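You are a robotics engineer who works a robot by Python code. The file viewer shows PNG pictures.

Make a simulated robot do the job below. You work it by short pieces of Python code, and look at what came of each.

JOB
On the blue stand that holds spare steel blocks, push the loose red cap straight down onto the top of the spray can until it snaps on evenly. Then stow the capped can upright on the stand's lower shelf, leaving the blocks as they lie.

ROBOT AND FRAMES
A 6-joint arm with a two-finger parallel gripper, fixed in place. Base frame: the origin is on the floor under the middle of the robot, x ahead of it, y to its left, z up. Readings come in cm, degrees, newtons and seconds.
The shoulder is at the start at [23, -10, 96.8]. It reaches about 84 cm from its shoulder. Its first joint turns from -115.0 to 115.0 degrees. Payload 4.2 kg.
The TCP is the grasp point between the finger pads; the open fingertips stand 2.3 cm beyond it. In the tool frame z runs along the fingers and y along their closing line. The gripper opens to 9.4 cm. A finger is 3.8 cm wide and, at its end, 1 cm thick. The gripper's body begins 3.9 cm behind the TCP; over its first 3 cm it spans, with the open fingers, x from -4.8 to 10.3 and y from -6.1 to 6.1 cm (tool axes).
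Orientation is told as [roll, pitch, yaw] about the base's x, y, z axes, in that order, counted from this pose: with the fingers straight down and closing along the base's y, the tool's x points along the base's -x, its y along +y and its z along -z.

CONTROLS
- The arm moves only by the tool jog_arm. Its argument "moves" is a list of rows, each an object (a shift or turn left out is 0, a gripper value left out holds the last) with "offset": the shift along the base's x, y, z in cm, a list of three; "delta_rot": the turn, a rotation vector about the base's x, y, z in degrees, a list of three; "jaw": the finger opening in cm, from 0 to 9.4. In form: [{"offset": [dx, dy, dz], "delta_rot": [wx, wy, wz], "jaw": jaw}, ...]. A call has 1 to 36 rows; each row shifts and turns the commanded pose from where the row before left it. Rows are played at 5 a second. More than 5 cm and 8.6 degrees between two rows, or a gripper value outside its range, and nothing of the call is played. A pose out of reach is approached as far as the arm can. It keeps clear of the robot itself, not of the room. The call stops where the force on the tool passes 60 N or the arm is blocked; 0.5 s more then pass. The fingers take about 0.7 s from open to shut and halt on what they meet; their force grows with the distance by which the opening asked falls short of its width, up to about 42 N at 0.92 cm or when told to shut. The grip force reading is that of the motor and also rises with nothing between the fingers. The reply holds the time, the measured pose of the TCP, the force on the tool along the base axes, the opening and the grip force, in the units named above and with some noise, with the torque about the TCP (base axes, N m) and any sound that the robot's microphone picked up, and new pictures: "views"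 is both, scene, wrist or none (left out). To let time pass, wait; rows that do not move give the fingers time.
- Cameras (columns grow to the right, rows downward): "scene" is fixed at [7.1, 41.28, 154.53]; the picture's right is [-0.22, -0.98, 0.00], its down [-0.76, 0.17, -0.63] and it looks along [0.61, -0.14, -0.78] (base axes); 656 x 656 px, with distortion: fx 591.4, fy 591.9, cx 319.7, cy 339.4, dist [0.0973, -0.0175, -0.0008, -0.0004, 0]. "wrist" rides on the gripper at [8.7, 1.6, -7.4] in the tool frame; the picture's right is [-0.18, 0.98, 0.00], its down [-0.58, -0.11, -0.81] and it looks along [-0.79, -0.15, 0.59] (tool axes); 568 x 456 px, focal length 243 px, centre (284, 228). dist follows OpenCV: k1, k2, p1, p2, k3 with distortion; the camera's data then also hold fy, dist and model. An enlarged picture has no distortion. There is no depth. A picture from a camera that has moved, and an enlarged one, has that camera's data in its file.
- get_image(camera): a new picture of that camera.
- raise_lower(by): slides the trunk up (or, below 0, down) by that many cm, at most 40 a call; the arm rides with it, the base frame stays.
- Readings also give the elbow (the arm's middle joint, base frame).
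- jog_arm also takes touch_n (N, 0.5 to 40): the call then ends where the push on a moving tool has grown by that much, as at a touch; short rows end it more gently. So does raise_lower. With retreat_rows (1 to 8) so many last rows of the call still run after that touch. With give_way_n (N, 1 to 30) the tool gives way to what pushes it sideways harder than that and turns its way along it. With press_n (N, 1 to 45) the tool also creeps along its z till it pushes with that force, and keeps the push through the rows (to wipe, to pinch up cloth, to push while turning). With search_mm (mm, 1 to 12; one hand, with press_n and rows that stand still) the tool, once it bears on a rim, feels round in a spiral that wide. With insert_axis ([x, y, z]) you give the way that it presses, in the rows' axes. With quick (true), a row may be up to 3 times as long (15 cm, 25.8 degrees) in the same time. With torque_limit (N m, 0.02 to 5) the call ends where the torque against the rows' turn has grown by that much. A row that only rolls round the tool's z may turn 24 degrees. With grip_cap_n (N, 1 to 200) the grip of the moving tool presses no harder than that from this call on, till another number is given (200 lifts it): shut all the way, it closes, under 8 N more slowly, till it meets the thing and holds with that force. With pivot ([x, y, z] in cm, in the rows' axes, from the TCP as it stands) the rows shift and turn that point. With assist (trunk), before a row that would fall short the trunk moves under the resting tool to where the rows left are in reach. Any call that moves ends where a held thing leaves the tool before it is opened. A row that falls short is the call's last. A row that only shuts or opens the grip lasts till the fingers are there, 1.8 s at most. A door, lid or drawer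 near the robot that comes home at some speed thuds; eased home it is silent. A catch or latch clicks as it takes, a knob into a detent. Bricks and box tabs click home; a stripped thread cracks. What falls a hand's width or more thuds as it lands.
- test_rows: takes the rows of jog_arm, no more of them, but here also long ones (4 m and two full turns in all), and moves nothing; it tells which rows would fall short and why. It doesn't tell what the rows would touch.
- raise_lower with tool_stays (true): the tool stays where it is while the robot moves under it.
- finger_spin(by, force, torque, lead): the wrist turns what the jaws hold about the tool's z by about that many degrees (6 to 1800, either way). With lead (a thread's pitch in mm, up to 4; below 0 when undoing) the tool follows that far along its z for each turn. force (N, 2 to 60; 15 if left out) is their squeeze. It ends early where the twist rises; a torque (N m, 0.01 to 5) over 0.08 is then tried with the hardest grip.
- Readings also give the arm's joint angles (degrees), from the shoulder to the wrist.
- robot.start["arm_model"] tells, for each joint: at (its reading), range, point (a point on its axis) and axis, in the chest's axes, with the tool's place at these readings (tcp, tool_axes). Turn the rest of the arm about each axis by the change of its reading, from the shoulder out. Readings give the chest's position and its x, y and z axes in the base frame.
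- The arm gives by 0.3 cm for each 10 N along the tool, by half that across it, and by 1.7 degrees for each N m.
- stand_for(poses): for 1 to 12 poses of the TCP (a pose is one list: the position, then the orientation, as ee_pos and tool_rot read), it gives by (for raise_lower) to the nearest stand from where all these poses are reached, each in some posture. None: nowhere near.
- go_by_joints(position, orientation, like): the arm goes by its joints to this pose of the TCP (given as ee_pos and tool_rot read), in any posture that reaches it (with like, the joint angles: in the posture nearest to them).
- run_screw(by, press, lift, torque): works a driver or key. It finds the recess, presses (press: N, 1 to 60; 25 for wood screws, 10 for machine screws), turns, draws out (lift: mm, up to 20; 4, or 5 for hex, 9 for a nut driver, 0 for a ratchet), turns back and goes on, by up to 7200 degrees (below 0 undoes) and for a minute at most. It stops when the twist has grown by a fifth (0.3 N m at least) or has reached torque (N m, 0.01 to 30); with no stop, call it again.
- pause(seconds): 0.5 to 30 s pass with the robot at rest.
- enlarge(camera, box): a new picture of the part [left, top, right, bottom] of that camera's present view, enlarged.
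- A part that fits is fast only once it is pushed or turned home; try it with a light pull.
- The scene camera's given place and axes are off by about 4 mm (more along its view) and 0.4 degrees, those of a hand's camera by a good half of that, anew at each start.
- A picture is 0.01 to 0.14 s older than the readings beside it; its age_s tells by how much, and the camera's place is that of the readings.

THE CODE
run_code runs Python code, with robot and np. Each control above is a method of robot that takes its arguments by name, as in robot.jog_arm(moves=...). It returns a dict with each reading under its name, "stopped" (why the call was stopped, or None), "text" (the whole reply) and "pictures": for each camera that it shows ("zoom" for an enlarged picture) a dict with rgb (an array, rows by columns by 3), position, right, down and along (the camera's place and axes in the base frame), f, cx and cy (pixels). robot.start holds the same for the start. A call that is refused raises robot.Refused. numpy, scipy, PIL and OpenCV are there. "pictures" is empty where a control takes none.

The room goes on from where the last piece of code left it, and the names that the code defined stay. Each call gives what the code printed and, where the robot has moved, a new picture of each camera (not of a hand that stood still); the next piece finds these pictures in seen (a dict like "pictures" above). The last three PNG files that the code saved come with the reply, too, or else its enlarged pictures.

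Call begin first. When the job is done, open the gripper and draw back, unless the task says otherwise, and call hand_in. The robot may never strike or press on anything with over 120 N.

Request:
begin()

```text
The code runs in /workdir/runs/start0.
time_s: 0.0
ee_pos: [79.88, -6.57, 111.74]
tool_rot: [0.0, 0.0, 0.0]
wrist_force: [0.1, -0.2, -0.2]
torque: [0.0, 0.01, -0.03]
opening: 9.43
grip_force: 0.0
joint angles: [-3.5, 46.0, 0.0, 30.1, 0.0, 103.9, 3.5]
elbow: [50.65, -8.12, 118.56]
trunk travel left (down, up): [-56.3, 42.7]
chest position: [22.95, -0.0, 96.78]
chest axes: [[1.0, 0.0, -0.0001], [0.0, 1.0, 0.0001], [0.0001, -0.0001, 1.0]]
at 0 s; pictures: scene, wrist
```

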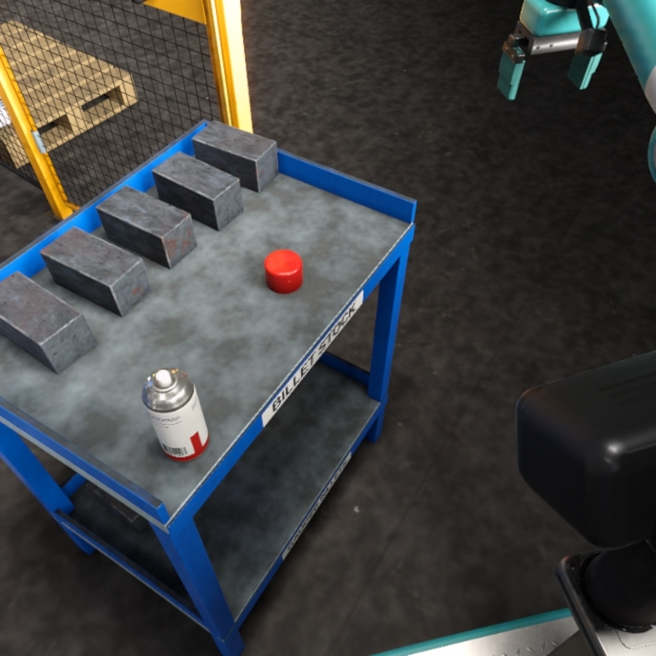

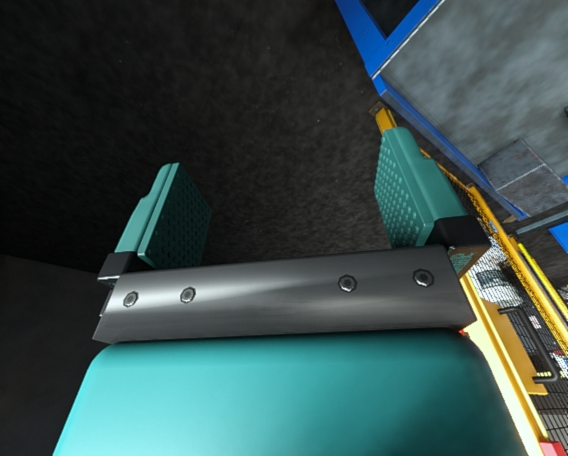

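```python
import json
s=robot.start
for k,v in s.items():
    if k=='pictures':
        for c,p in v.items():
            print(c,{kk:(vv if kk!='rgb' else vv.shape) for kk,vv in p.items()})
    else: print(k,v)
z1=robot.enlarge(camera='scene',box=[110,340,250,480])
z2=robot.enlarge(camera='scene',box=[230,220,340,330])
z3=robot.enlarge(camera='scene',box=[20,326,420,656])
print(z1['text'])
```

```text
stopped None
text time_s: 0.0
ee_pos: [79.88, -6.57, 111.74]
tool_rot: [0.0, 0.0, 0.0]
wrist_force: [0.1, -0.2, -0.2]
torque: [0.0, 0.01, -0.03]
opening: 9.43
grip_force: 0.0
joint angles: [-3.5, 46.0, 0.0, 30.1, 0.0, 103.9, 3.5]
elbow: [50.65, -8.12, 118.56]
trunk travel left (down, up): [-56.3, 42.7]
chest position: [22.95, -0.0, 96.78]
chest axes: [[1.0, 0.0, -0.0001], [0.0, 1.0, 0.0001], [0.0001, -0.0001, 1.0]]
time_s 0.0
ee_pos [79.88, -6.57, 111.74]
tool_rot [0.0, 0.0, 0.0]
wrist_force [0.1, -0.2, -0.2]
torque [0.0, 0.01, -0.03]
opening 9.43
grip_force 0.0
joint angles [-3.5, 46.0, 0.0, 30.1, 0.0, 103.9, 3.5]
elbow [50.65, -8.12, 118.56]
trunk travel left (down, up) [-56.3, 42.7]
chest position [22.95, -0.0, 96.78]
chest axes [[1.0, 0.0, -0.0001], [0.0, 1.0, 0.0001], [0.0001, -0.0001, 1.0]]
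scene {'position': array([  7.1 ,  41.28, 154.53]), 'right': array([-0.2212, -0.9752,  0.    ]), 'down': array([-0.7585,  0.172 , -0.6286]), 'along': array([ 0.613 , -0.139 , -0.7778]), 'f': 591.4, 'cx': 319.7, 'cy': 339.4, 'fy': 591.9, 'dist': array([ 0.0973, -0.0175, -0.0008, -0.0004,  0.    ]), 'model': 'radial', 'age_s': 0.087, 'rgb': (656, 656, 3)}
wrist {'position': array([ 71.09,  -4.86, 119.1 ]), 'right': array([ 0.185 ,  0.9827, -0.0015]), 'down': array([ 0.5813, -0.1081,  0.8065]), 'along': array([ 0.7924, -0.1501, -0.5912]), 'f': 243.3, 'cx': 284.0, 'cy': 228.0, 'age_s': 0.037, 'rgb': (456, 568, 3)}
arm_model {'at': [-3.5, 46.0, 0.0, 30.14, 0.0, 103.85, 3.5], 'range': [[-112.0, 112.0], [-18.0, 155.0], [0.0, 0.0], [2.0, 147.0], [-84.0, 84.0], [-115.0, 115.0], [-172.0, 172.0]], 'point': [[-0.01, -10.0, -9.99], [-0.01, -10.0, 0.01], [7.53, -9.53, 7.3], [27.64, -8.3, 21.68], [49.46, -6.97, 30.84], [56.83, -6.51, 32.66], [56.83, -6.52, 25.66]], 'axis': [[0.0001, -0.0001, -1.0], [-0.0611, 0.9981, -0.0001], [0.0, 0.0, 0.0], [-0.0611, 0.9981, -0.0001], [0.2391, 0.0146, -0.9709], [-0.0611, 0.9981, -0.0001], [0.0001, 0.0, -1.0]], 'slides': [False, False, False, False, False, False, False], 'tcp': [56.83, -6.52, 14.96], 'tool_axes': [[-1.0, 0.0, -0.0001], [0.0, 1.0, 0.0], [0.0001, 0.0, -1.0]]}
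4.72 times; it has an f, cx and cy of its own
at 0 s; pictures: 002_zoom.png, 003_zoom.png, 004_zoom.png
```

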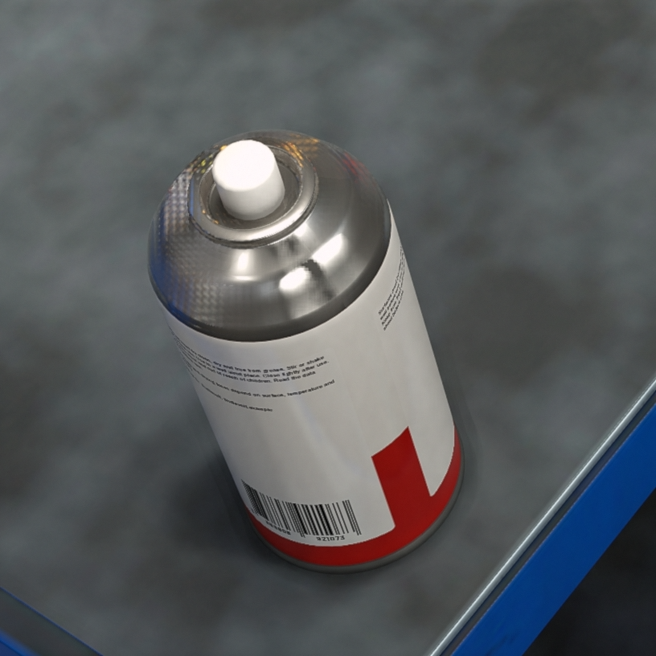

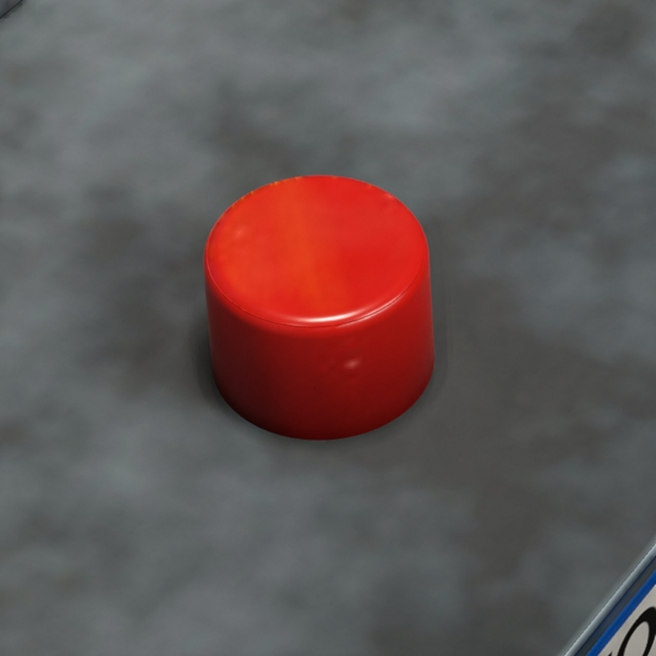

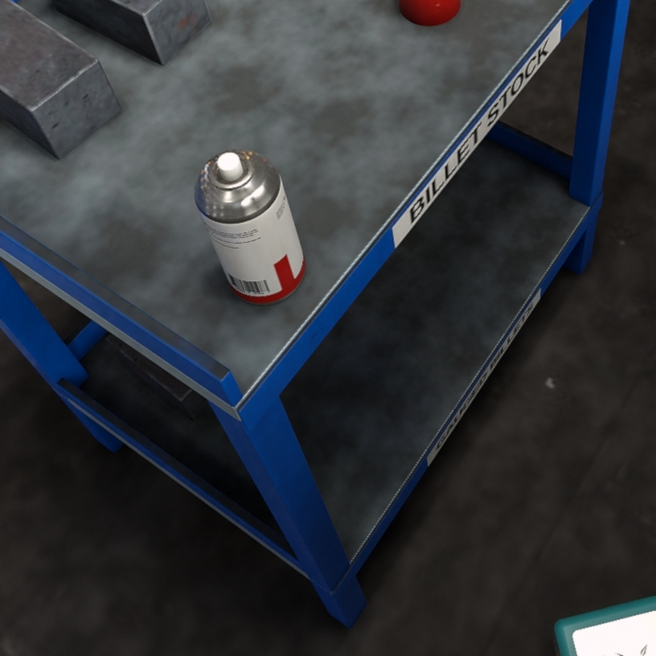

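```python
import cv2
from PIL import Image
from scipy.spatial.transform import Rotation as Rot
from scipy.optimize import least_squares
np.set_printoptions(precision=2,suppress=True)
def ray(p,u,v):
    fy=p.get('fy',p['f'])
    if p.get('dist') is not None:
        K=np.array([[p['f'],0,p['cx']],[0,fy,p['cy']],[0,0,1]])
        x,y=cv2.undistortPoints(np.array([[[u,v]]],float),K,np.array(p['dist']))[0,0]
    else: x,y=(u-p['cx'])/p['f'],(v-p['cy'])/fy
    d=np.array(p['right'])*x+np.array(p['down'])*y+np.array(p['along'])
    return np.array(p['position'],float),d/np.linalg.norm(d)
def onz(p,u,v,z):
    o,d=ray(p,u,v); return o+d*(z-o[2])/d[2]
def proj(p,P):
    P=np.atleast_2d(P)-np.array(p['position'])
    c=np.stack([P@np.array(p['right']),P@np.array(p['down']),P@np.array(p['along'])],1)
    x=c[:,0]/c[:,2];y=c[:,1]/c[:,2]
    if p.get('dist') is not None:
        k1,k2,p1,p2,k3=p['dist'];r2=x*x+y*y;k=1+k1*r2+k2*r2**2+k3*r2**3
        x,y=x*k+2*p1*x*y+p2*(r2+2*x*x),y*k+p1*(r2+2*y*y)+2*p2*x*y
    return np.stack([p['f']*x+p['cx'],p.get('fy',p['f'])*y+p['cy']],1)
def tri(obs):
    A=np.zeros((3,3));b=np.zeros(3)
    for p,u,v in obs:
        o,d=ray(p,u,v);M=np.eye(3)-np.outer(d,d);A+=M;b+=M@o
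    X=np.linalg.solve(A,b)
    return X,[proj(p,X)[0]-[u,v] for p,u,v in obs]
S0=robot.start['pictures']['scene'];W0=robot.start['pictures']['wrist']
Zcan=z1['pictures']['zoom'];Zcap=z2['pictures']['zoom'];Z3=z3['pictures']['zoom']
print({k:v for k,v in Zcan.items() if k!='rgb'})
print('corner',tri([(S0,414,224),(W0,372,79)]))
print('legs',onz(S0,376,442,0),onz(Z3,349,628,0))
for z in [70,75,78,80,82,85,90]:
    print(z,onz(S0,414,224,z),onz(S0,166,527,z),onz(S0,284,279,z),onz(S0,184,440,z))
for z in [10,15,20,25,30]:
    print(z,onz(Z3,590,207,z),onz(Z3,350,562,z))
z4=robot.enlarge(camera='scene',box=[300,320,440,460])
z5=robot.enlarge(camera='scene',box=[40,440,260,656])
z6=robot.enlarge(camera='scene',box=[330,170,450,290])
```

```text
{'position': array([  7.1 ,  41.28, 154.53]), 'right': array([-0.22, -0.98,  0.  ]), 'down': array([-0.76,  0.17, -0.63]), 'along': array([ 0.61, -0.14, -0.78]), 'f': 2790.1, 'cx': 980.0, 'cy': -2.8, 'age_s': 0.087}
corner (array([88.7 ,  4.61, 80.83]), [array([-0.59, -0.51]), array([-0.65, -0.81])])
legs [87.46  6.1   0.  ] [40.47 53.87  0.  ]
70 [100.5   -0.84  70.  ] [44.65 55.54 70.  ] [90.43 29.7  70.  ] [58.3 52.  70. ]
75 [94.98  1.65 75.  ] [42.43 54.7  75.  ] [85.5  30.39 75.  ] [55.27 51.36 75.  ]
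78 [91.66  3.15 78.  ] [41.09 54.19 78.  ] [82.54 30.8  78.  ] [53.46 50.98 78.  ]
80 [89.45  4.14 80.  ] [40.2  53.85 80.  ] [80.57 31.07 80.  ] [52.24 50.73 80.  ]
82 [87.24  5.14 82.  ] [39.32 53.52 82.  ] [78.6  31.35 82.  ] [51.03 50.48 82.  ]
85 [83.93  6.64 85.  ] [37.98 53.01 85.  ] [75.64 31.76 85.  ] [49.22 50.1  85.  ]
90 [78.4   9.13 90.  ] [35.76 52.17 90.  ] [70.71 32.44 90.  ] [46.19 49.46 90.  ]
10 [94.3   3.53 10.  ] [46.35 51.83 10.  ]
15 [91.28  4.84 15.  ] [44.99 51.47 15.  ]
20 [88.26  6.14 20.  ] [43.63 51.1  20.  ]
25 [85.25  7.45 25.  ] [42.27 50.74 25.  ]
30 [82.23  8.75 30.  ] [40.91 50.37 30.  ]
at 0 s; pictures: 005_zoom.png, 006_zoom.png, 007_zoom.png
```

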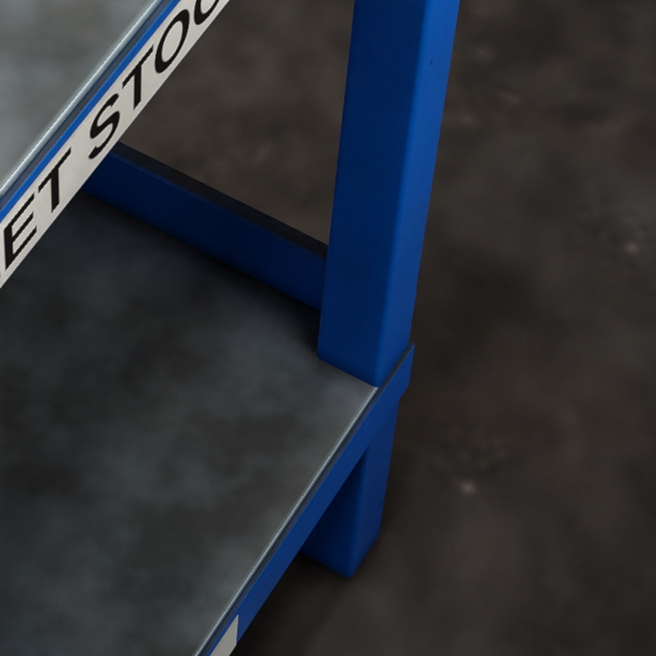

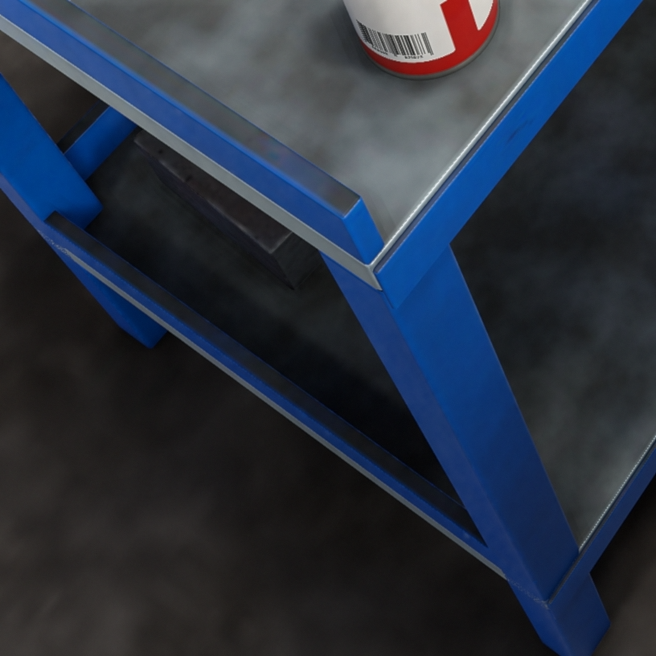

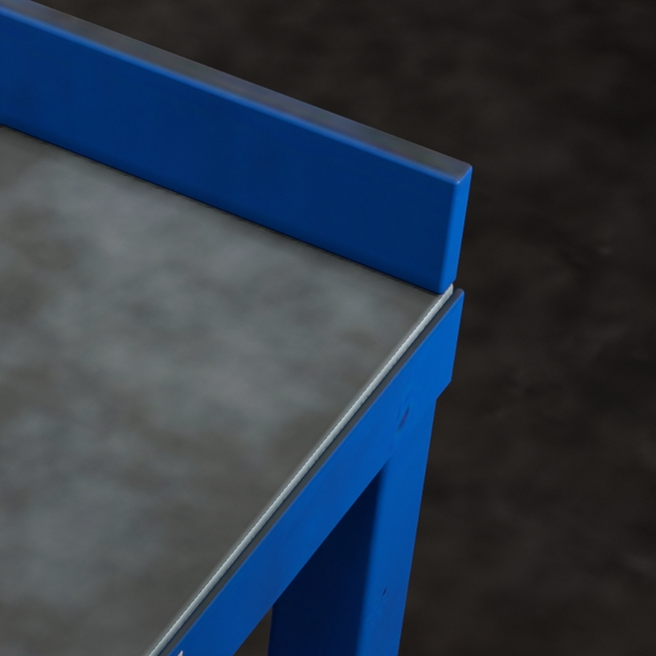

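```python
Z4=z4['pictures']['zoom'];Z5=z5['pictures']['zoom'];Z6=z6['pictures']['zoom']
print('top corners',onz(Z6,453,285,81),onz(Z5,372,266,81))
for z in [18,20,22,24]: print(z,onz(Z4,413,345,z),onz(Z5,548,603,z))
AM=robot.start['arm_model']
R0=np.diag([-1.,1,-1])
def Rof(rpy): return Rot.from_euler('xyz',rpy,degrees=True).as_matrix()@R0
def rpyof(R): return Rot.from_matrix(R@R0.T).as_euler('xyz',degrees=True)
def fk(q,chest):
    R=np.eye(3);t=np.zeros(3);pts=[]
    for i in range(7):
        a=np.array(AM['axis'][i]);p=np.array(AM['point'][i])
        pts.append(R@p+t+chest)
        if np.linalg.norm(a)<.5: continue
        Ri=Rot.from_rotvec(a/np.linalg.norm(a)*np.radians(q[i]-AM['at'][i])).as_matrix()
        t=R@(p-Ri@p)+t;R=R@Ri
    return R@np.array(AM['tcp'])+t+chest,R@np.array(AM['tool_axes']).T,np.array(pts)
idx=[0,1,3,4,5,6]
lo=np.array([AM['range'][i][0] for i in idx]);hi=np.array([AM['range'][i][1] for i in idx])
def ik(P,R,cz,q0=None,n=1):
    best=[]
    rng=np.random.default_rng(0)
    for k in range(n):
        x0=np.array(q0)[idx] if (q0 is not None and k==0) else rng.uniform(lo,hi)
        x0=np.clip(x0,lo+.01,hi-.01)
        def f(x):
            q=np.zeros(7);q[idx]=x
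            p,r,_=fk(q,np.array([22.95,0,cz]))
            return np.r_[p-P,Rot.from_matrix(r@R.T).as_rotvec()*20]
        r=least_squares(f,x0,bounds=(lo,hi))
        q=np.zeros(7);q[idx]=r.x
        best.append((np.linalg.norm(r.fun),q))
    best.sort(key=lambda a:a[0]);return best
print(fk(robot.start['joint angles'],np.array([22.95,0,96.78]))[:2])
# circle fits
def circ(c,r,n=360):
    t=np.linspace(0,2*np.pi,n,endpoint=False);return np.c_[c[0]+r*np.cos(t),c[1]+r*np.sin(t),np.full(n,c[2])]
def fitc(p,pts,z):
    X=np.array([onz(p,u,v,z)[:2] for u,v in pts])
    r=least_squares(lambda a:np.linalg.norm(X-a[:2],axis=1)-a[2],np.r_[X.mean(0),3]);return r.x,np.abs(r.fun).max()
print('cap bottom',fitc(Zcap,[(213,380),(240,413),(280,433),(325,439),(370,431),(410,409),(433,372)],81))
for z in (85,85.5,86): print('cap top',z,fitc(Zcap,[(205,260),(225,211),(270,184),(320,175),(370,184),(410,210),(429,250)],z))
print('can bottom',fitc(Zcan,[(255,535),(290,562),(335,572),(390,562),(435,532),(460,490),(463,460)],81))
for z in (93,94,95,96): print('can shoulder',z,fitc(Zcan,[(160,302),(190,329),(240,342),(300,332),(355,301),(385,262),(393,225)],z))
for z in (98,99,100,101): print('nozzle',z,onz(Zcan,244,166,z))
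```

```text
top corners [88.86  4.68 81.  ] [39.96 53.67 81.  ]
18 [91.81  2.74 18.  ] [41.06 53.89 18.  ]
20 [90.57  3.31 20.  ] [40.56 53.71 20.  ]
22 [89.33  3.87 22.  ] [40.06 53.53 22.  ]
24 [88.09  4.44 24.  ] [39.56 53.34 24.  ]
(array([ 79.77,  -6.52, 111.76]), array([[-1.,  0., -0.],
       [ 0.,  1., -0.],
       [ 0., -0., -1.]]))
cap bottom (array([79.33, 31.18,  3.28]), np.float64(0.035568414600359866))
cap top 85 (array([79.53, 31.17,  3.16]), np.float64(0.034615930048280674))
cap top 85.5 (array([79.  , 31.25,  3.13]), np.float64(0.034367002040872396))
cap top 86 (array([78.48, 31.32,  3.11]), np.float64(0.0341180740219893))
can bottom (array([51.41, 50.37,  3.28]), np.float64(0.033654700359159406))
can shoulder 93 (array([51.81, 50.47,  3.26]), np.float64(0.032588585837417305))
can shoulder 94 (array([51.08, 50.32,  3.21]), np.float64(0.03205894849762547))
can shoulder 95 (array([50.35, 50.17,  3.16]), np.float64(0.03152931116204316))
can shoulder 96 (array([49.63, 50.02,  3.1 ]), np.float64(0.030999673801419103))
nozzle 98 [50.44 50.19 98.  ]
nozzle 99 [49.67 50.04 99.  ]
nozzle 100 [ 48.91  49.88 100.  ]
nozzle 101 [ 48.14  49.72 101.  ]
at 0 s; pictures: none, as the robot has not moved
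```

```python
last=robot.raise_lower(by=10)
print(last['text'])
def rows_to(P,R=None,step=4.0,astep=7.0,jaw=None,frm=None):
    p0=np.array(last['ee_pos']) if frm is None else np.array(frm[0]); r0=Rof(last['tool_rot']) if frm is None else frm[1]
    d=np.array(P,float)-p0
    w=np.zeros(3) if R is None else Rot.from_matrix(R@r0.T).as_rotvec(degrees=True)
    n=int(max(1,np.ceil(np.linalg.norm(d)/step),np.ceil(np.linalg.norm(w)/astep)))
    rows=[{'offset':(d/n).tolist(),'delta_rot':(w/n).tolist()} for _ in range(n)]
    if jaw is not None: rows[0]['jaw']=jaw
    return rows
def show(r):
    print({k:r[k] for k in ['time_s','ee_pos','tool_rot','wrist_force','torque','opening','grip_force','joint angles','elbow','chest position','stopped'] if k in r})
    ex=[l for l in r['text'].split('\n') if not any(l.startswith(k) for k in ['time_s','ee_pos','tool_rot','wrist_force','torque','opening','grip_force','joint angles','elbow','chest','trunk travel'])]
    if ex: print('   ',ex)
def jog(rows,**kw):
    global last
    last=robot.jog_arm(moves=rows,**kw);show(last);return last
def go(P,R=None,step=4.0,astep=7.0,jaw=None,**kw):
    return jog(rows_to(P,R,step,astep,jaw),**kw)
Rcap=Rof([0,-20,36.2]);Rcan=Rof([0,-20,64.8])
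print(Rcap)
for P,R in [([79.3,31.2,100],Rcap),([79.3,31.2,84],Rcap),([51.4,50.4,106],Rcan),([51.4,50.4,96],Rcan)]:
    print(ik(np.array(P),R,106.8,last['joint angles'])[0])
print(robot.test_rows(moves=rows_to([77,29.5,102],Rcap))['text'])
```

```text
time_s: 1.8
ee_pos: [79.87, -6.55, 121.72]
tool_rot: [0.0, 0.0, 0.0]
wrist_force: [-0.5, -0.4, 0.8]
torque: [-0.02, -0.01, 0.02]
opening: 9.43
grip_force: 0.0
joint angles: [-3.5, 46.0, 0.0, 30.2, 0.0, 103.8, 3.4]
elbow: [50.76, -8.28, 128.49]
trunk travel left (down, up): [-66.3, 32.7]
chest position: [23.04, -0.02, 106.74]
chest axes: [[1.0, 0.0, -0.0001], [0.0, 1.0, 0.0001], [0.0001, -0.0001, 1.0]]
[[-0.76 -0.59  0.28]
 [-0.55  0.81  0.2 ]
 [-0.34  0.   -0.94]]
(np.float64(1.72441481405412e-11), array([-36.16,  62.35,   0.  ,  40.18,  -0.03,  57.46,  -0.01]))
(np.float64(4.4921265413579766e-10), array([-36.16,  75.18,   0.  ,  43.31,  -0.02,  41.5 ,  -0.02]))
(np.float64(4.6399826548446636e-14), array([-64.76,  51.44,   0.  ,  51.  ,  -0.03,  57.55,  -0.01]))
(np.float64(1.1700998041530727e-13), array([-64.76,  56.67,   0.  ,  59.36,  -0.02,  43.95,  -0.02]))
would fall short: row 9, 10, 11 (row 9: joint 3 at its end (1 is at the shoulder); short by 1.3 cm and 2.0 degrees; another posture of the arm reaches the last pose; with assist the robot looks for a place from which the rows are in reach)
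at 2 s; pictures: scene, wrist
```

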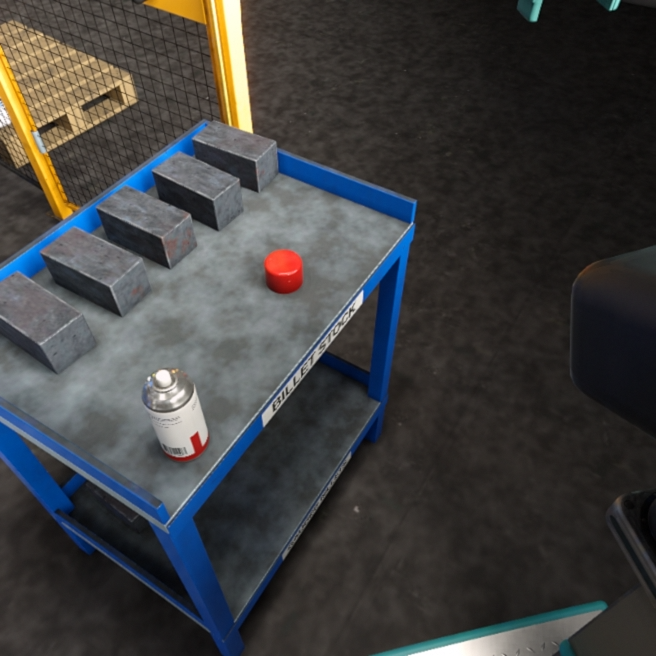

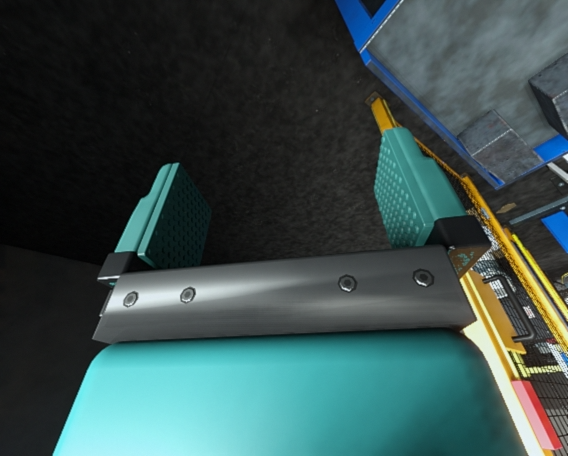

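```python
def path(wps,step=4.0,astep=7.0):
    rows=[];frm=(np.array(last['ee_pos']),Rof(last['tool_rot']))
    for P,R in wps:
        R=frm[1] if R is None else R
        rows+=rows_to(P,R,step,astep,frm=frm);frm=(np.array(P,float),R)
    return rows
rows=path([([74,-5,115],Rof([0,-15,3])),([76,28.8,101],Rcap)])
t=robot.test_rows(moves=rows);print(len(rows),t['text'])
```

```text
13 every row is in reach
at 2 s; pictures: scene, wrist
```

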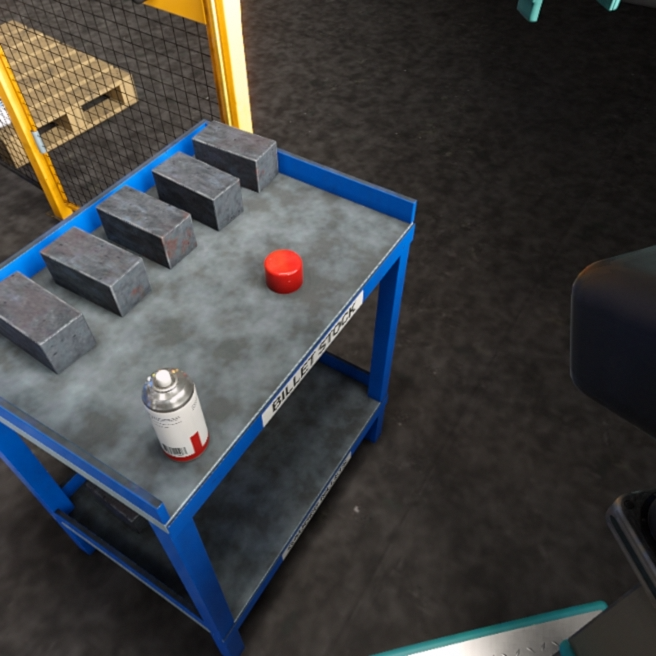

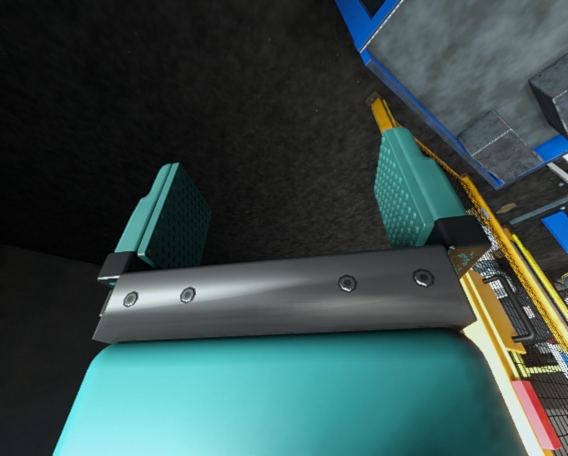

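```python
r=jog(rows)
```

```text
{'time_s': 4.9, 'ee_pos': [75.78, 29.0, 101.01], 'tool_rot': [-0.1, -19.9, 36.4], 'wrist_force': [0.1, -0.1, 0.1], 'torque': [-0.02, -0.02, 0.01], 'opening': 9.43, 'grip_force': 0.0, 'joint angles': [-36.4, 51.1, 0.0, 61.1, 0.1, 47.8, -0.1], 'elbow': [46.75, 7.57, 125.8], 'chest position': [23.03, -0.02, 106.75], 'stopped': None}
    ["joints allow a turn about the tool's z of: [170.0, -170.0]"]
at 5 s; pictures: scene, wrist
```

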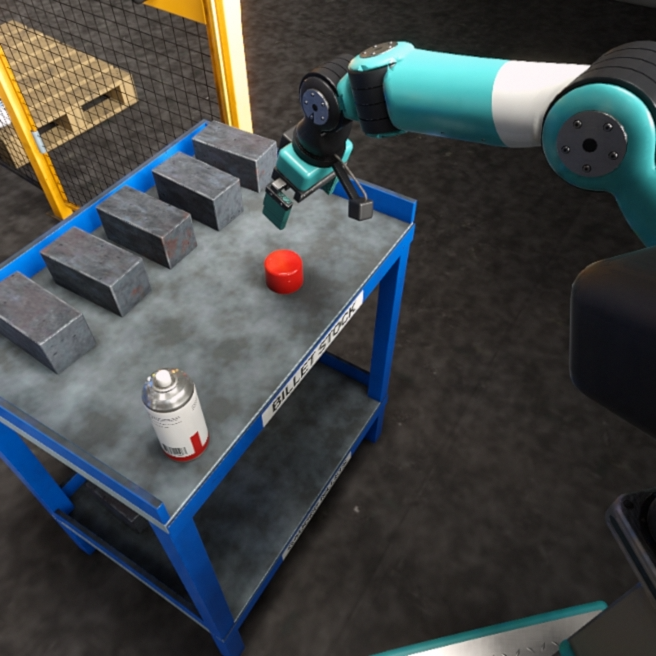

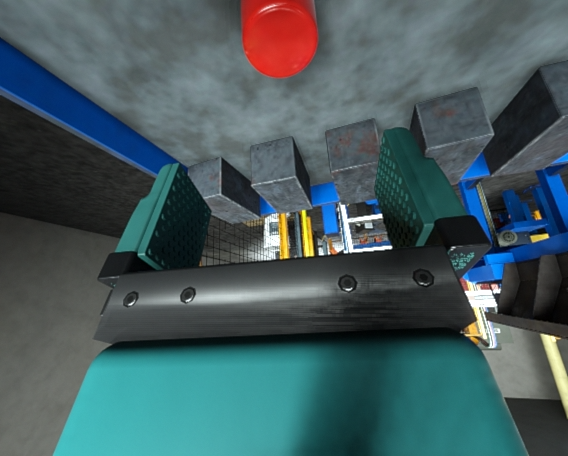

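```python
Wc=[seen['wrist']]
r=go([76,28.8,92],Rcap,step=3)
r=robot.pause(seconds=0.5);last=r;show(r)
w=robot.get_image(camera='wrist')['pictures']['wrist'];Wc.append(w)
uv=proj(w,[79.3,31.2,83.4])[0];print(uv)
zc=robot.enlarge(camera='wrist',box=[int(uv[0]-90),max(0,int(uv[1]-90)),int(uv[0]+90),max(0,int(uv[1]-90))+180])['pictures']['zoom']
def overlay(p,curves,name,scale=1):
    im=np.ascontiguousarray(p['rgb']).copy()
    if scale!=1: im=cv2.resize(im,None,fx=scale,fy=scale,interpolation=cv2.INTER_CUBIC)
    for c in curves:
        for u,v in proj(p,c):
            u=(u+.5)*scale-.5;v=(v+.5)*scale-.5
            if 0<=u<im.shape[1]-1 and 0<=v<im.shape[0]-1: im[int(round(v)),int(round(u))]=(0,255,0)
    Image.fromarray(im).save(name)
overlay(zc,[circ([79.33,31.18,81],3.28),circ([79.33,31.18,85.8],3.28)],'o1.png')
```

```text
{'time_s': 6.2, 'ee_pos': [76.04, 28.67, 92.01], 'tool_rot': [0.0, -20.1, 36.3], 'wrist_force': [-0.4, 0.4, 0.0], 'torque': [-0.01, -0.06, -0.01], 'opening': 9.43, 'grip_force': 0.1, 'joint angles': [-36.1, 57.6, 0.0, 65.3, -0.1, 36.9, -0.2], 'elbow': [48.45, 8.54, 122.54], 'chest position': [23.03, -0.01, 106.75], 'stopped': None}
    ["joints allow a turn about the tool's z of: [170.0, -170.0]"]
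{'time_s': 6.7, 'ee_pos': [76.04, 28.66, 91.99], 'tool_rot': [0.0, -20.1, 36.3], 'wrist_force': [-0.2, 0.3, -0.5], 'torque': [0.03, 0.01, 0.03], 'opening': 9.43, 'grip_force': 0.0, 'joint angles': [-36.1, 57.6, 0.0, 65.3, -0.1, 36.9, -0.2], 'elbow': [48.45, 8.54, 122.54], 'chest position': [23.04, -0.01, 106.74], 'stopped': None}
    ['mean force: [-0.28, 0.31, 0.14]']
[289.79 121.66]
at 7 s; pictures: scene, wrist, o1.png
```

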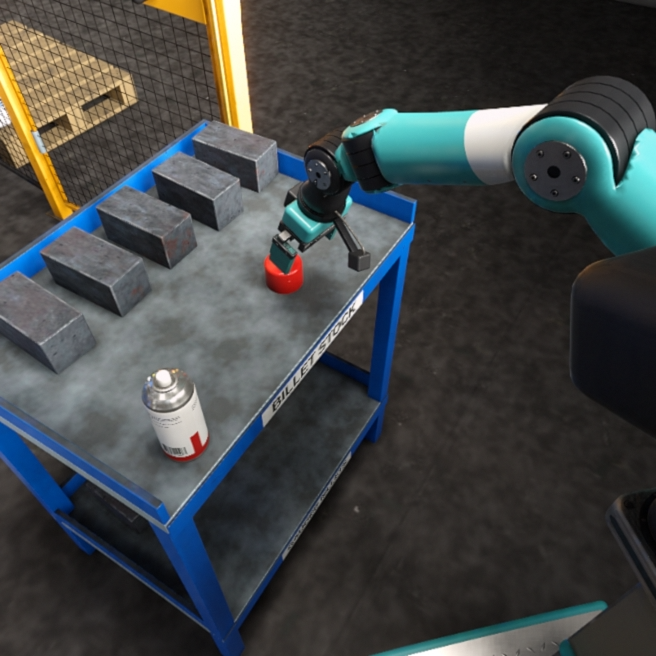

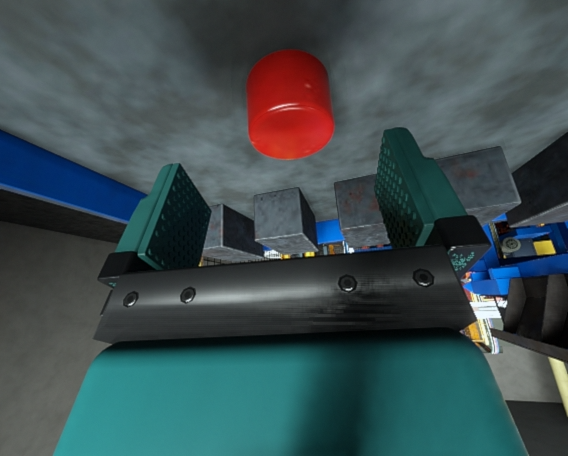

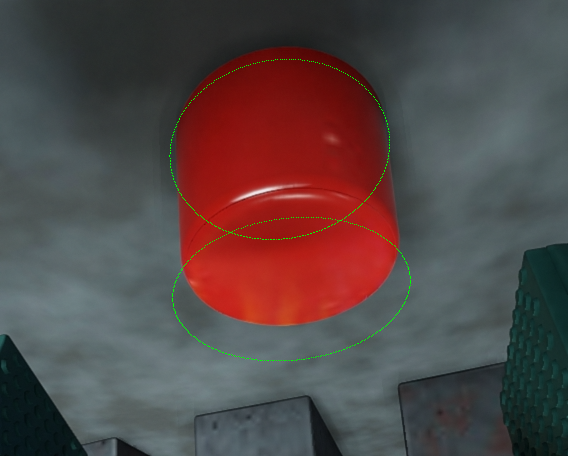

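```python
def redmask(p,near=None):
    im=cv2.GaussianBlur(p['rgb'].astype(np.float32),(0,0),0.7)
    R,G,B=im[...,0],im[...,1],im[...,2]
    m=((R-np.maximum(G,B))>0.33*R)&(R>35)
    n,lab,st,ce=cv2.connectedComponentsWithStats(m.astype(np.uint8))
    if near is None: k=1+np.argmax(st[1:,4])
    else:
        c=[i for i in range(1,n) if st[i,4]>200];k=min(c,key=lambda i:np.linalg.norm(ce[i]-near))
    return (lab==k).astype(np.uint8)
def contour(m,margin=2):
    c=max(cv2.findContours(m,cv2.RETR_EXTERNAL,cv2.CHAIN_APPROX_NONE)[0],key=len)[:,0].astype(float)
    H,W=m.shape
    c=c[(c[:,0]>margin)&(c[:,1]>margin)&(c[:,0]<W-1-margin)&(c[:,1]<H-1-margin)]
    return c
TH=np.linspace(0,2*np.pi,180,endpoint=False);DIR=np.c_[np.cos(TH),np.sin(TH)]
def sdist(p,pts3,c):
    uv=proj(p,pts3);h=(uv@DIR.T).max(0)
    return (c@DIR.T-h).max(1)
def cappts(x,y,z0,h,r,b=0.2):
    return np.vstack([circ([x,y,z0],r,90),circ([x,y,z0+h-b],r,90),circ([x,y,z0+h-b*.3],r-b*.3,90),circ([x,y,z0+h],r-b,90)])
views=[Wc[0],zc,Zcap]
cs=[contour(redmask(p,proj(p,[79.5,31.2,83])[0]))[::3] for p in views]
for sel in ([0,1],[0,1,2],[1,2]):
    f=lambda a:np.concatenate([(sdist(views[i],cappts(*a),cs[i])+0.5)/views[i]['f']*np.linalg.norm(views[i]['position']-a[:3]) for i in sel])
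    r=least_squares(f,[79.5,31.2,80.5,4.8,3.28],loss='soft_l1',f_scale=.03);print(sel,r.x,np.std(r.fun))
    if sel==[0,1]: a=r.x
overlay(zc,[cappts(*a)],'o1.png');overlay(Zcap,[cappts(*a)],'o2.png')
```

```text
[0, 1] [79.78 31.52 79.73  4.53  3.22] 0.0426169644501206
[0, 1, 2] [79.34 31.22 80.39  4.5   3.15] 0.18395222951663162
[1, 2] [79.36 31.2  80.44  4.25  3.18] 0.20155266164936375
at 7 s; pictures: o1.png, o2.png
```

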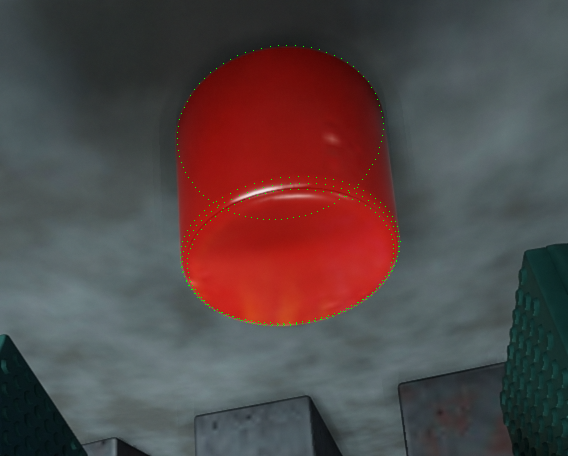

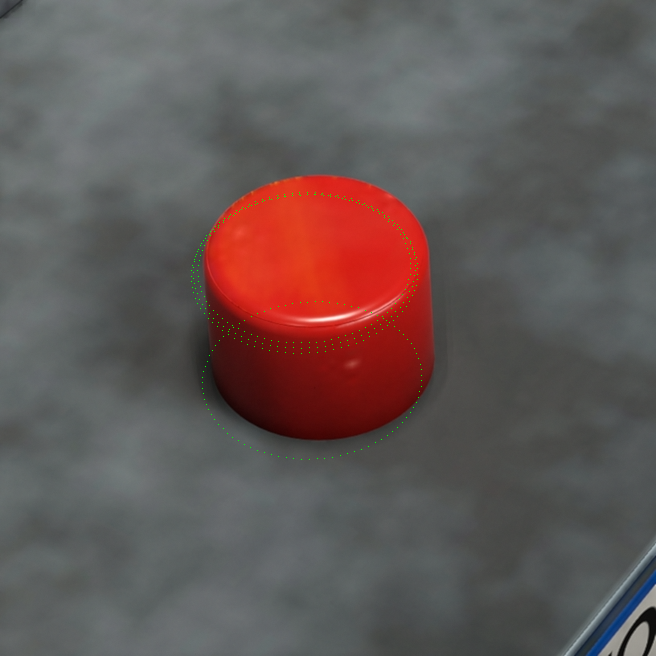

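```python
capfit=a.copy()
rows=path([([75,28.5,108],Rcap),([63,40,109],Rof([0,-20,50])),([50,47,109],Rcan)])
print(robot.test_rows(moves=rows)['text'])
r=jog(rows)
last=robot.pause(seconds=0.5)
w=robot.get_image(camera='wrist')['pictures']['wrist'];Wcan=[w]
```

```text
every row is in reach
{'time_s': 10.0, 'ee_pos': [50.12, 46.75, 109.05], 'tool_rot': [0.1, -19.9, 64.5], 'wrist_force': [-0.6, -0.8, 0.1], 'torque': [0.02, -0.01, 0.0], 'opening': 9.43, 'grip_force': 0.0, 'joint angles': [-64.4, 41.8, 0.0, 63.7, -0.2, 54.5, 0.2], 'elbow': [34.23, 13.63, 130.29], 'chest position': [23.04, -0.01, 106.74], 'stopped': None}
    ["joints allow a turn about the tool's z of: [170.0, -170.0]"]
at 10 s; pictures: scene, wrist
```

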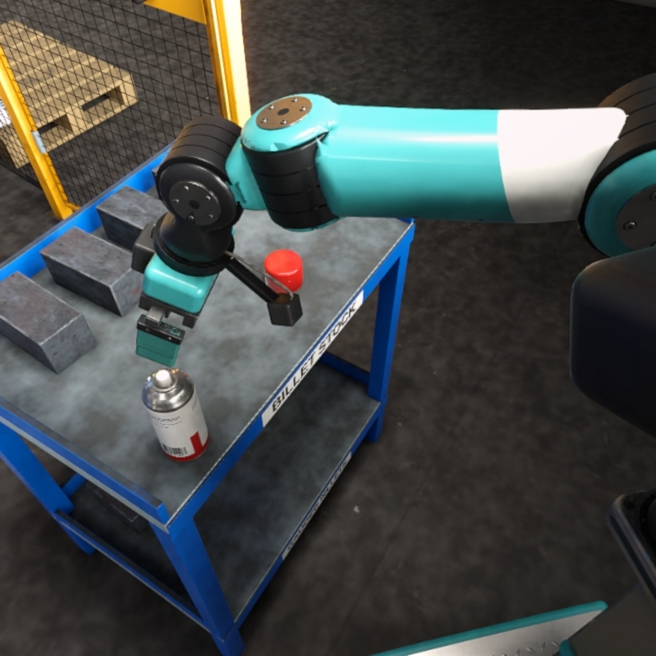

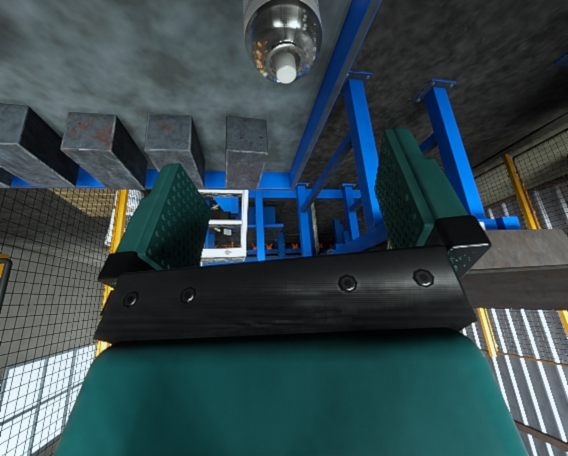

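```python
def wz(P,half=90,cam='wrist'):
    w=robot.get_image(camera=cam)['pictures'][cam]
    u,v=proj(w,P)[0];H,W=w['rgb'].shape[:2]
    hx=half; hy=half*H/W
    l=int(np.clip(u-hx,0,W-2*hx));t=int(np.clip(v-hy,0,H-2*hy))
    return robot.enlarge(camera=cam,box=[l,t,int(l+2*hx),int(t+2*hy)])['pictures']['zoom']
can0=np.array([51.8,50.6,93])
ZC=[wz(can0,70)]
for P in ([49,44.7,101],[51.7,50.5,102]):
    if P[0]>51: go([49,44.7,103],Rcan,step=3)
    go(P,Rcan,step=3);last=robot.pause(seconds=0.5);print(last['ee_pos'],last['tool_rot'])
    ZC.append(wz(can0,90))
```

```text
{'time_s': 11.5, 'ee_pos': [49.12, 44.83, 100.99], 'tool_rot': [-0.1, -20.1, 64.7], 'wrist_force': [-0.7, -1.1, 0.7], 'torque': [-0.04, 0.0, 0.01], 'opening': 9.43, 'grip_force': 0.0, 'joint angles': [-64.6, 41.9, 0.0, 78.8, 0.0, 39.2, -0.2], 'elbow': [34.18, 13.74, 130.63], 'chest position': [23.03, -0.01, 106.75], 'stopped': None}
    ["joints allow a turn about the tool's z of: [170.0, -170.0]"]
[49.09, 44.87, 101.0] [-0.1, -20.1, 64.7]
{'time_s': 12.5, 'ee_pos': [48.84, 44.69, 102.98], 'tool_rot': [-0.1, -20.1, 64.7], 'wrist_force': [-1.1, -0.1, -0.3], 'torque': [-0.02, -0.02, -0.03], 'opening': 9.43, 'grip_force': 0.0, 'joint angles': [-64.7, 40.2, 0.0, 78.0, 0.1, 41.7, -0.1], 'elbow': [33.92, 12.73, 130.96], 'chest position': [23.03, 0.0, 106.74], 'stopped': None}
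    ["joints allow a turn about the tool's z of: [170.0, -170.0]"]
{'time_s': 13.8, 'ee_pos': [51.62, 50.65, 101.93], 'tool_rot': [-0.2, -19.8, 65.2], 'wrist_force': [0.6, 0.4, -0.3], 'torque': [-0.01, 0.0, 0.01], 'opening': 9.43, 'grip_force': 0.1, 'joint angles': [-64.7, 53.6, 0.0, 54.1, -0.2, 52.4, -0.4], 'elbow': [36.13, 17.35, 124.55], 'chest position': [23.03, -0.01, 106.74], 'stopped': None}
    ["joints allow a turn about the tool's z of: [170.0, -170.0]"]
[51.64, 50.65, 101.93] [-0.2, -19.8, 65.3]
at 14 s; pictures: scene, wrist, 026_zoom.png, 030_zoom.png, 035_zoom.png
```

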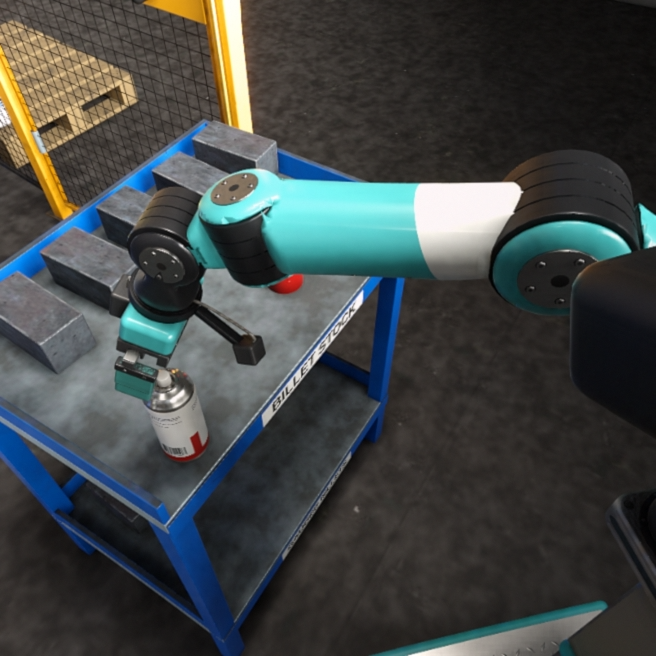

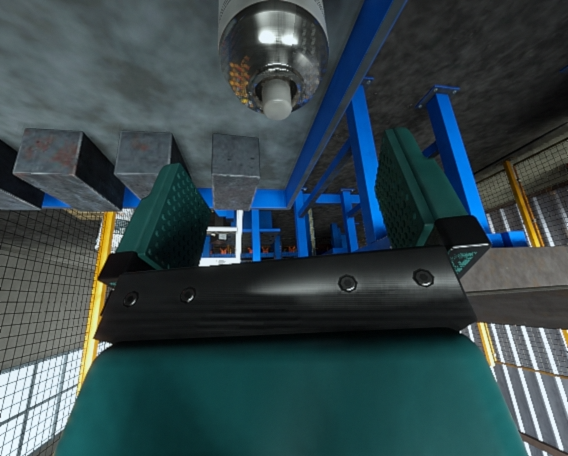

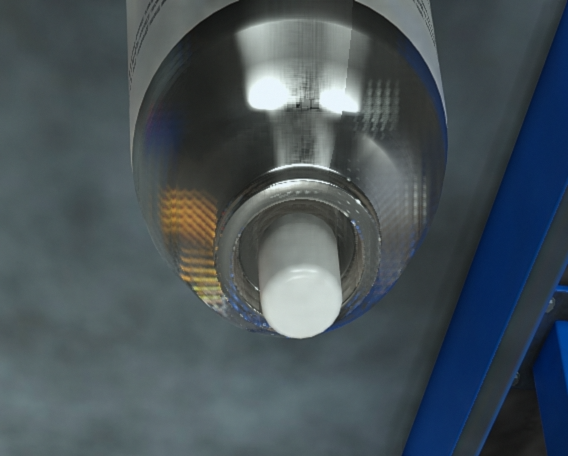

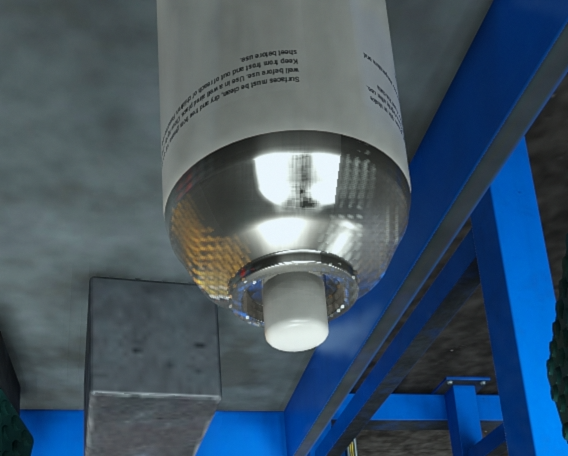

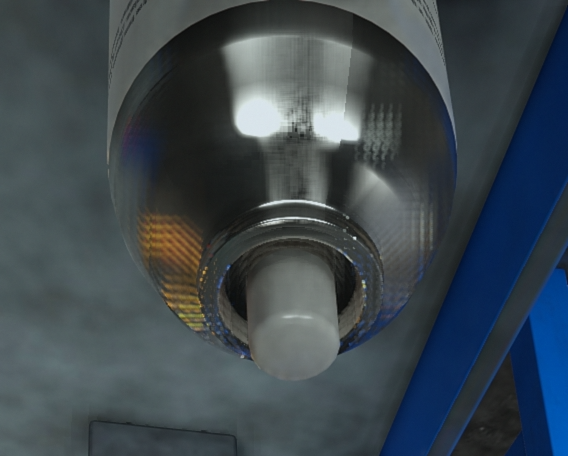

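```python
from scipy.ndimage import map_coordinates
sh=[[(135,128),(150,83),(180,43),(220,11),(370,8),(405,35),(432,74),(446,120)],
    [(167,200),(185,171),(220,148),(260,134),(300,130),(340,135),(380,152),(404,175)],
    [(112,135),(130,87),(170,40),(220,11),(285,0),(350,11),(400,42),(440,91),(455,135)]]
def cres(p,pts,a):
    return np.array([np.linalg.norm(onz(p,u,v,a[2])[:2]-a[:2])-a[3] for u,v in pts])
r=least_squares(lambda a:np.concatenate([cres(p,s_,a) for p,s_ in zip(ZC,sh)]),[51.8,50.6,93,3.2]);print(r.x,r.fun.std());canfit=r.x
def edgepts(p,a,angs,w=7,sign=None):
    g=cv2.GaussianBlur(p['rgb'].astype(np.float32).mean(2),(0,0),1.0);out=[]
    for t in angs:
        e=np.array([np.cos(t),np.sin(t),0]);tt=np.array([-e[1],e[0],0])
        P=a[:3]+a[3]*e;uv=proj(p,P)[0];d=proj(p,P+.01*tt)[0]-uv;d/=np.linalg.norm(d);n=np.array([d[1],-d[0]])
        if n@(proj(p,P-[0,0,.05])[0]-uv)<0:n=-n
        s_=np.arange(-w,w+.01,.25);q=uv+s_[:,None]*n
        if q.min()<1 or q[:,0].max()>g.shape[1]-2 or q[:,1].max()>g.shape[0]-2: continue
        v=np.gradient(map_coordinates(g,[q[:,1],q[:,0]],order=1));k=np.argmax(v)
        if v[k]>0.8: out.append(q[k])
    return out
def facing(p,a,span=65):
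    d=p['position'][:2]-a[:2];t0=np.arctan2(d[1],d[0]);return t0+np.radians(np.linspace(-span,span,60))
E=[edgepts(p,canfit,facing(p,canfit)) for p in ZC];print([len(e) for e in E])
r=least_squares(lambda a:np.concatenate([cres(p,s_,a) for p,s_ in zip(ZC,E)]),canfit,loss='soft_l1',f_scale=.02);print(r.x,r.fun.std());canfit=r.x
for p,e in zip(ZC,E): print(fitc(p,e,canfit[2]))
print('nozzle',tri([(ZC[0],301,303),(ZC[1],297,334),(ZC[2],295,347)]))
for i,p in enumerate(ZC): overlay(p,[circ(canfit[:3],canfit[3],120)],f'o{i}.png')
print('scene',fitc(Zcan,[(160,302),(190,329),(240,342),(300,332),(355,301),(385,262),(393,225)],canfit[2]))
```

```text
[51.6  50.37 92.88  3.12] 0.036147796169582205
[37, 60, 49]
[51.59 50.37 92.85  3.1 ] 0.0318514730995043
(array([51.61, 50.45,  3.15]), np.float64(0.004560140719250594))
(array([51.59, 50.39,  3.13]), np.float64(0.013059210274133815))
(array([51.64, 50.32,  3.11]), np.float64(0.0052983307415805925))
nozzle (array([51.66, 50.48, 96.03]), [array([-1.31, -1.99]), array([-1.17, -0.26]), array([3.17, 2.48])])
scene (array([51.92, 50.49,  3.27]), np.float64(0.03266830740981108))
at 14 s; pictures: o0.png, o1.png, o2.png
```

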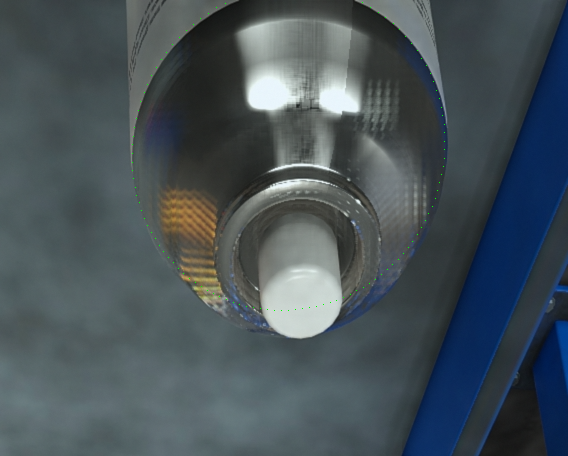

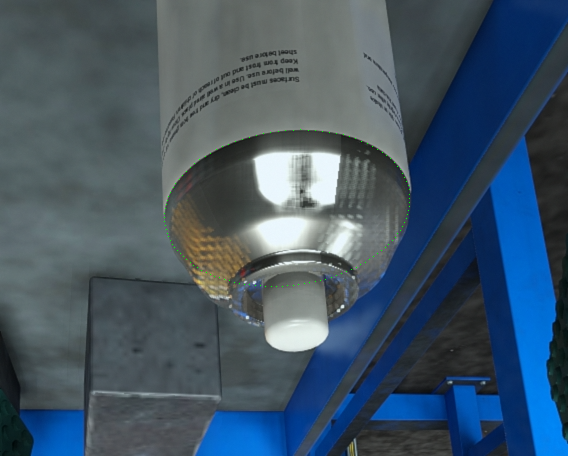

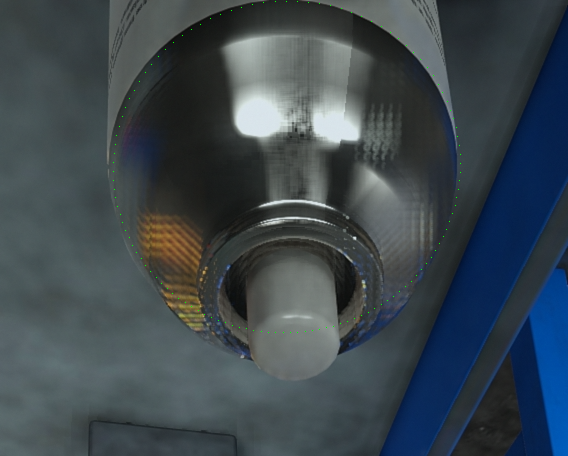

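```python
rows=path([([51,49,108],Rcan),([64,41,108],Rof([0,-20,50])),([77,29.5,102],Rcap),([78.6,30.7,90],Rcap)],step=3.5)
print(robot.test_rows(moves=rows)['text'])
r=jog(rows)
last=robot.pause(seconds=0.5)
zc2=wz(np.array([79.8,31.5,82]),100)
views=[Wc[0],zc,zc2]
cs=[contour(redmask(p,proj(p,[79.8,31.5,82])[0]))[::3] for p in views]
for sel in ([0,1,2],[0,2]):
    f=lambda a:np.concatenate([(sdist(views[i],cappts(*a),cs[i])+0.5)/views[i]['f']*np.linalg.norm(views[i]['position']-a[:3]) for i in sel])
    r=least_squares(f,[79.5,31.2,80.5,4.8,3.28],loss='soft_l1',f_scale=.03);print(sel,r.x,np.std(r.fun))
```

```text
every row is in reach
{'time_s': 18.0, 'ee_pos': [78.68, 30.45, 89.96], 'tool_rot': [0.4, -20.2, 36.0], 'wrist_force': [0.7, -0.1, 0.5], 'torque': [0.01, 0.01, -0.01], 'opening': 9.43, 'grip_force': 0.0, 'joint angles': [-35.9, 66.3, 0.0, 51.0, -0.4, 42.5, 0.2], 'elbow': [50.0, 9.61, 117.65], 'chest position': [23.03, -0.02, 106.75], 'stopped': None}
    ["joints allow a turn about the tool's z of: [170.0, -170.0]"]
[0, 1, 2] [80.08 31.73 79.38  4.65  3.28] 0.07335461537592122
[0, 2] [79.71 31.54 79.99  4.4   3.18] 0.04972882412631293
at 19 s; pictures: scene, wrist, 041_zoom.png
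```

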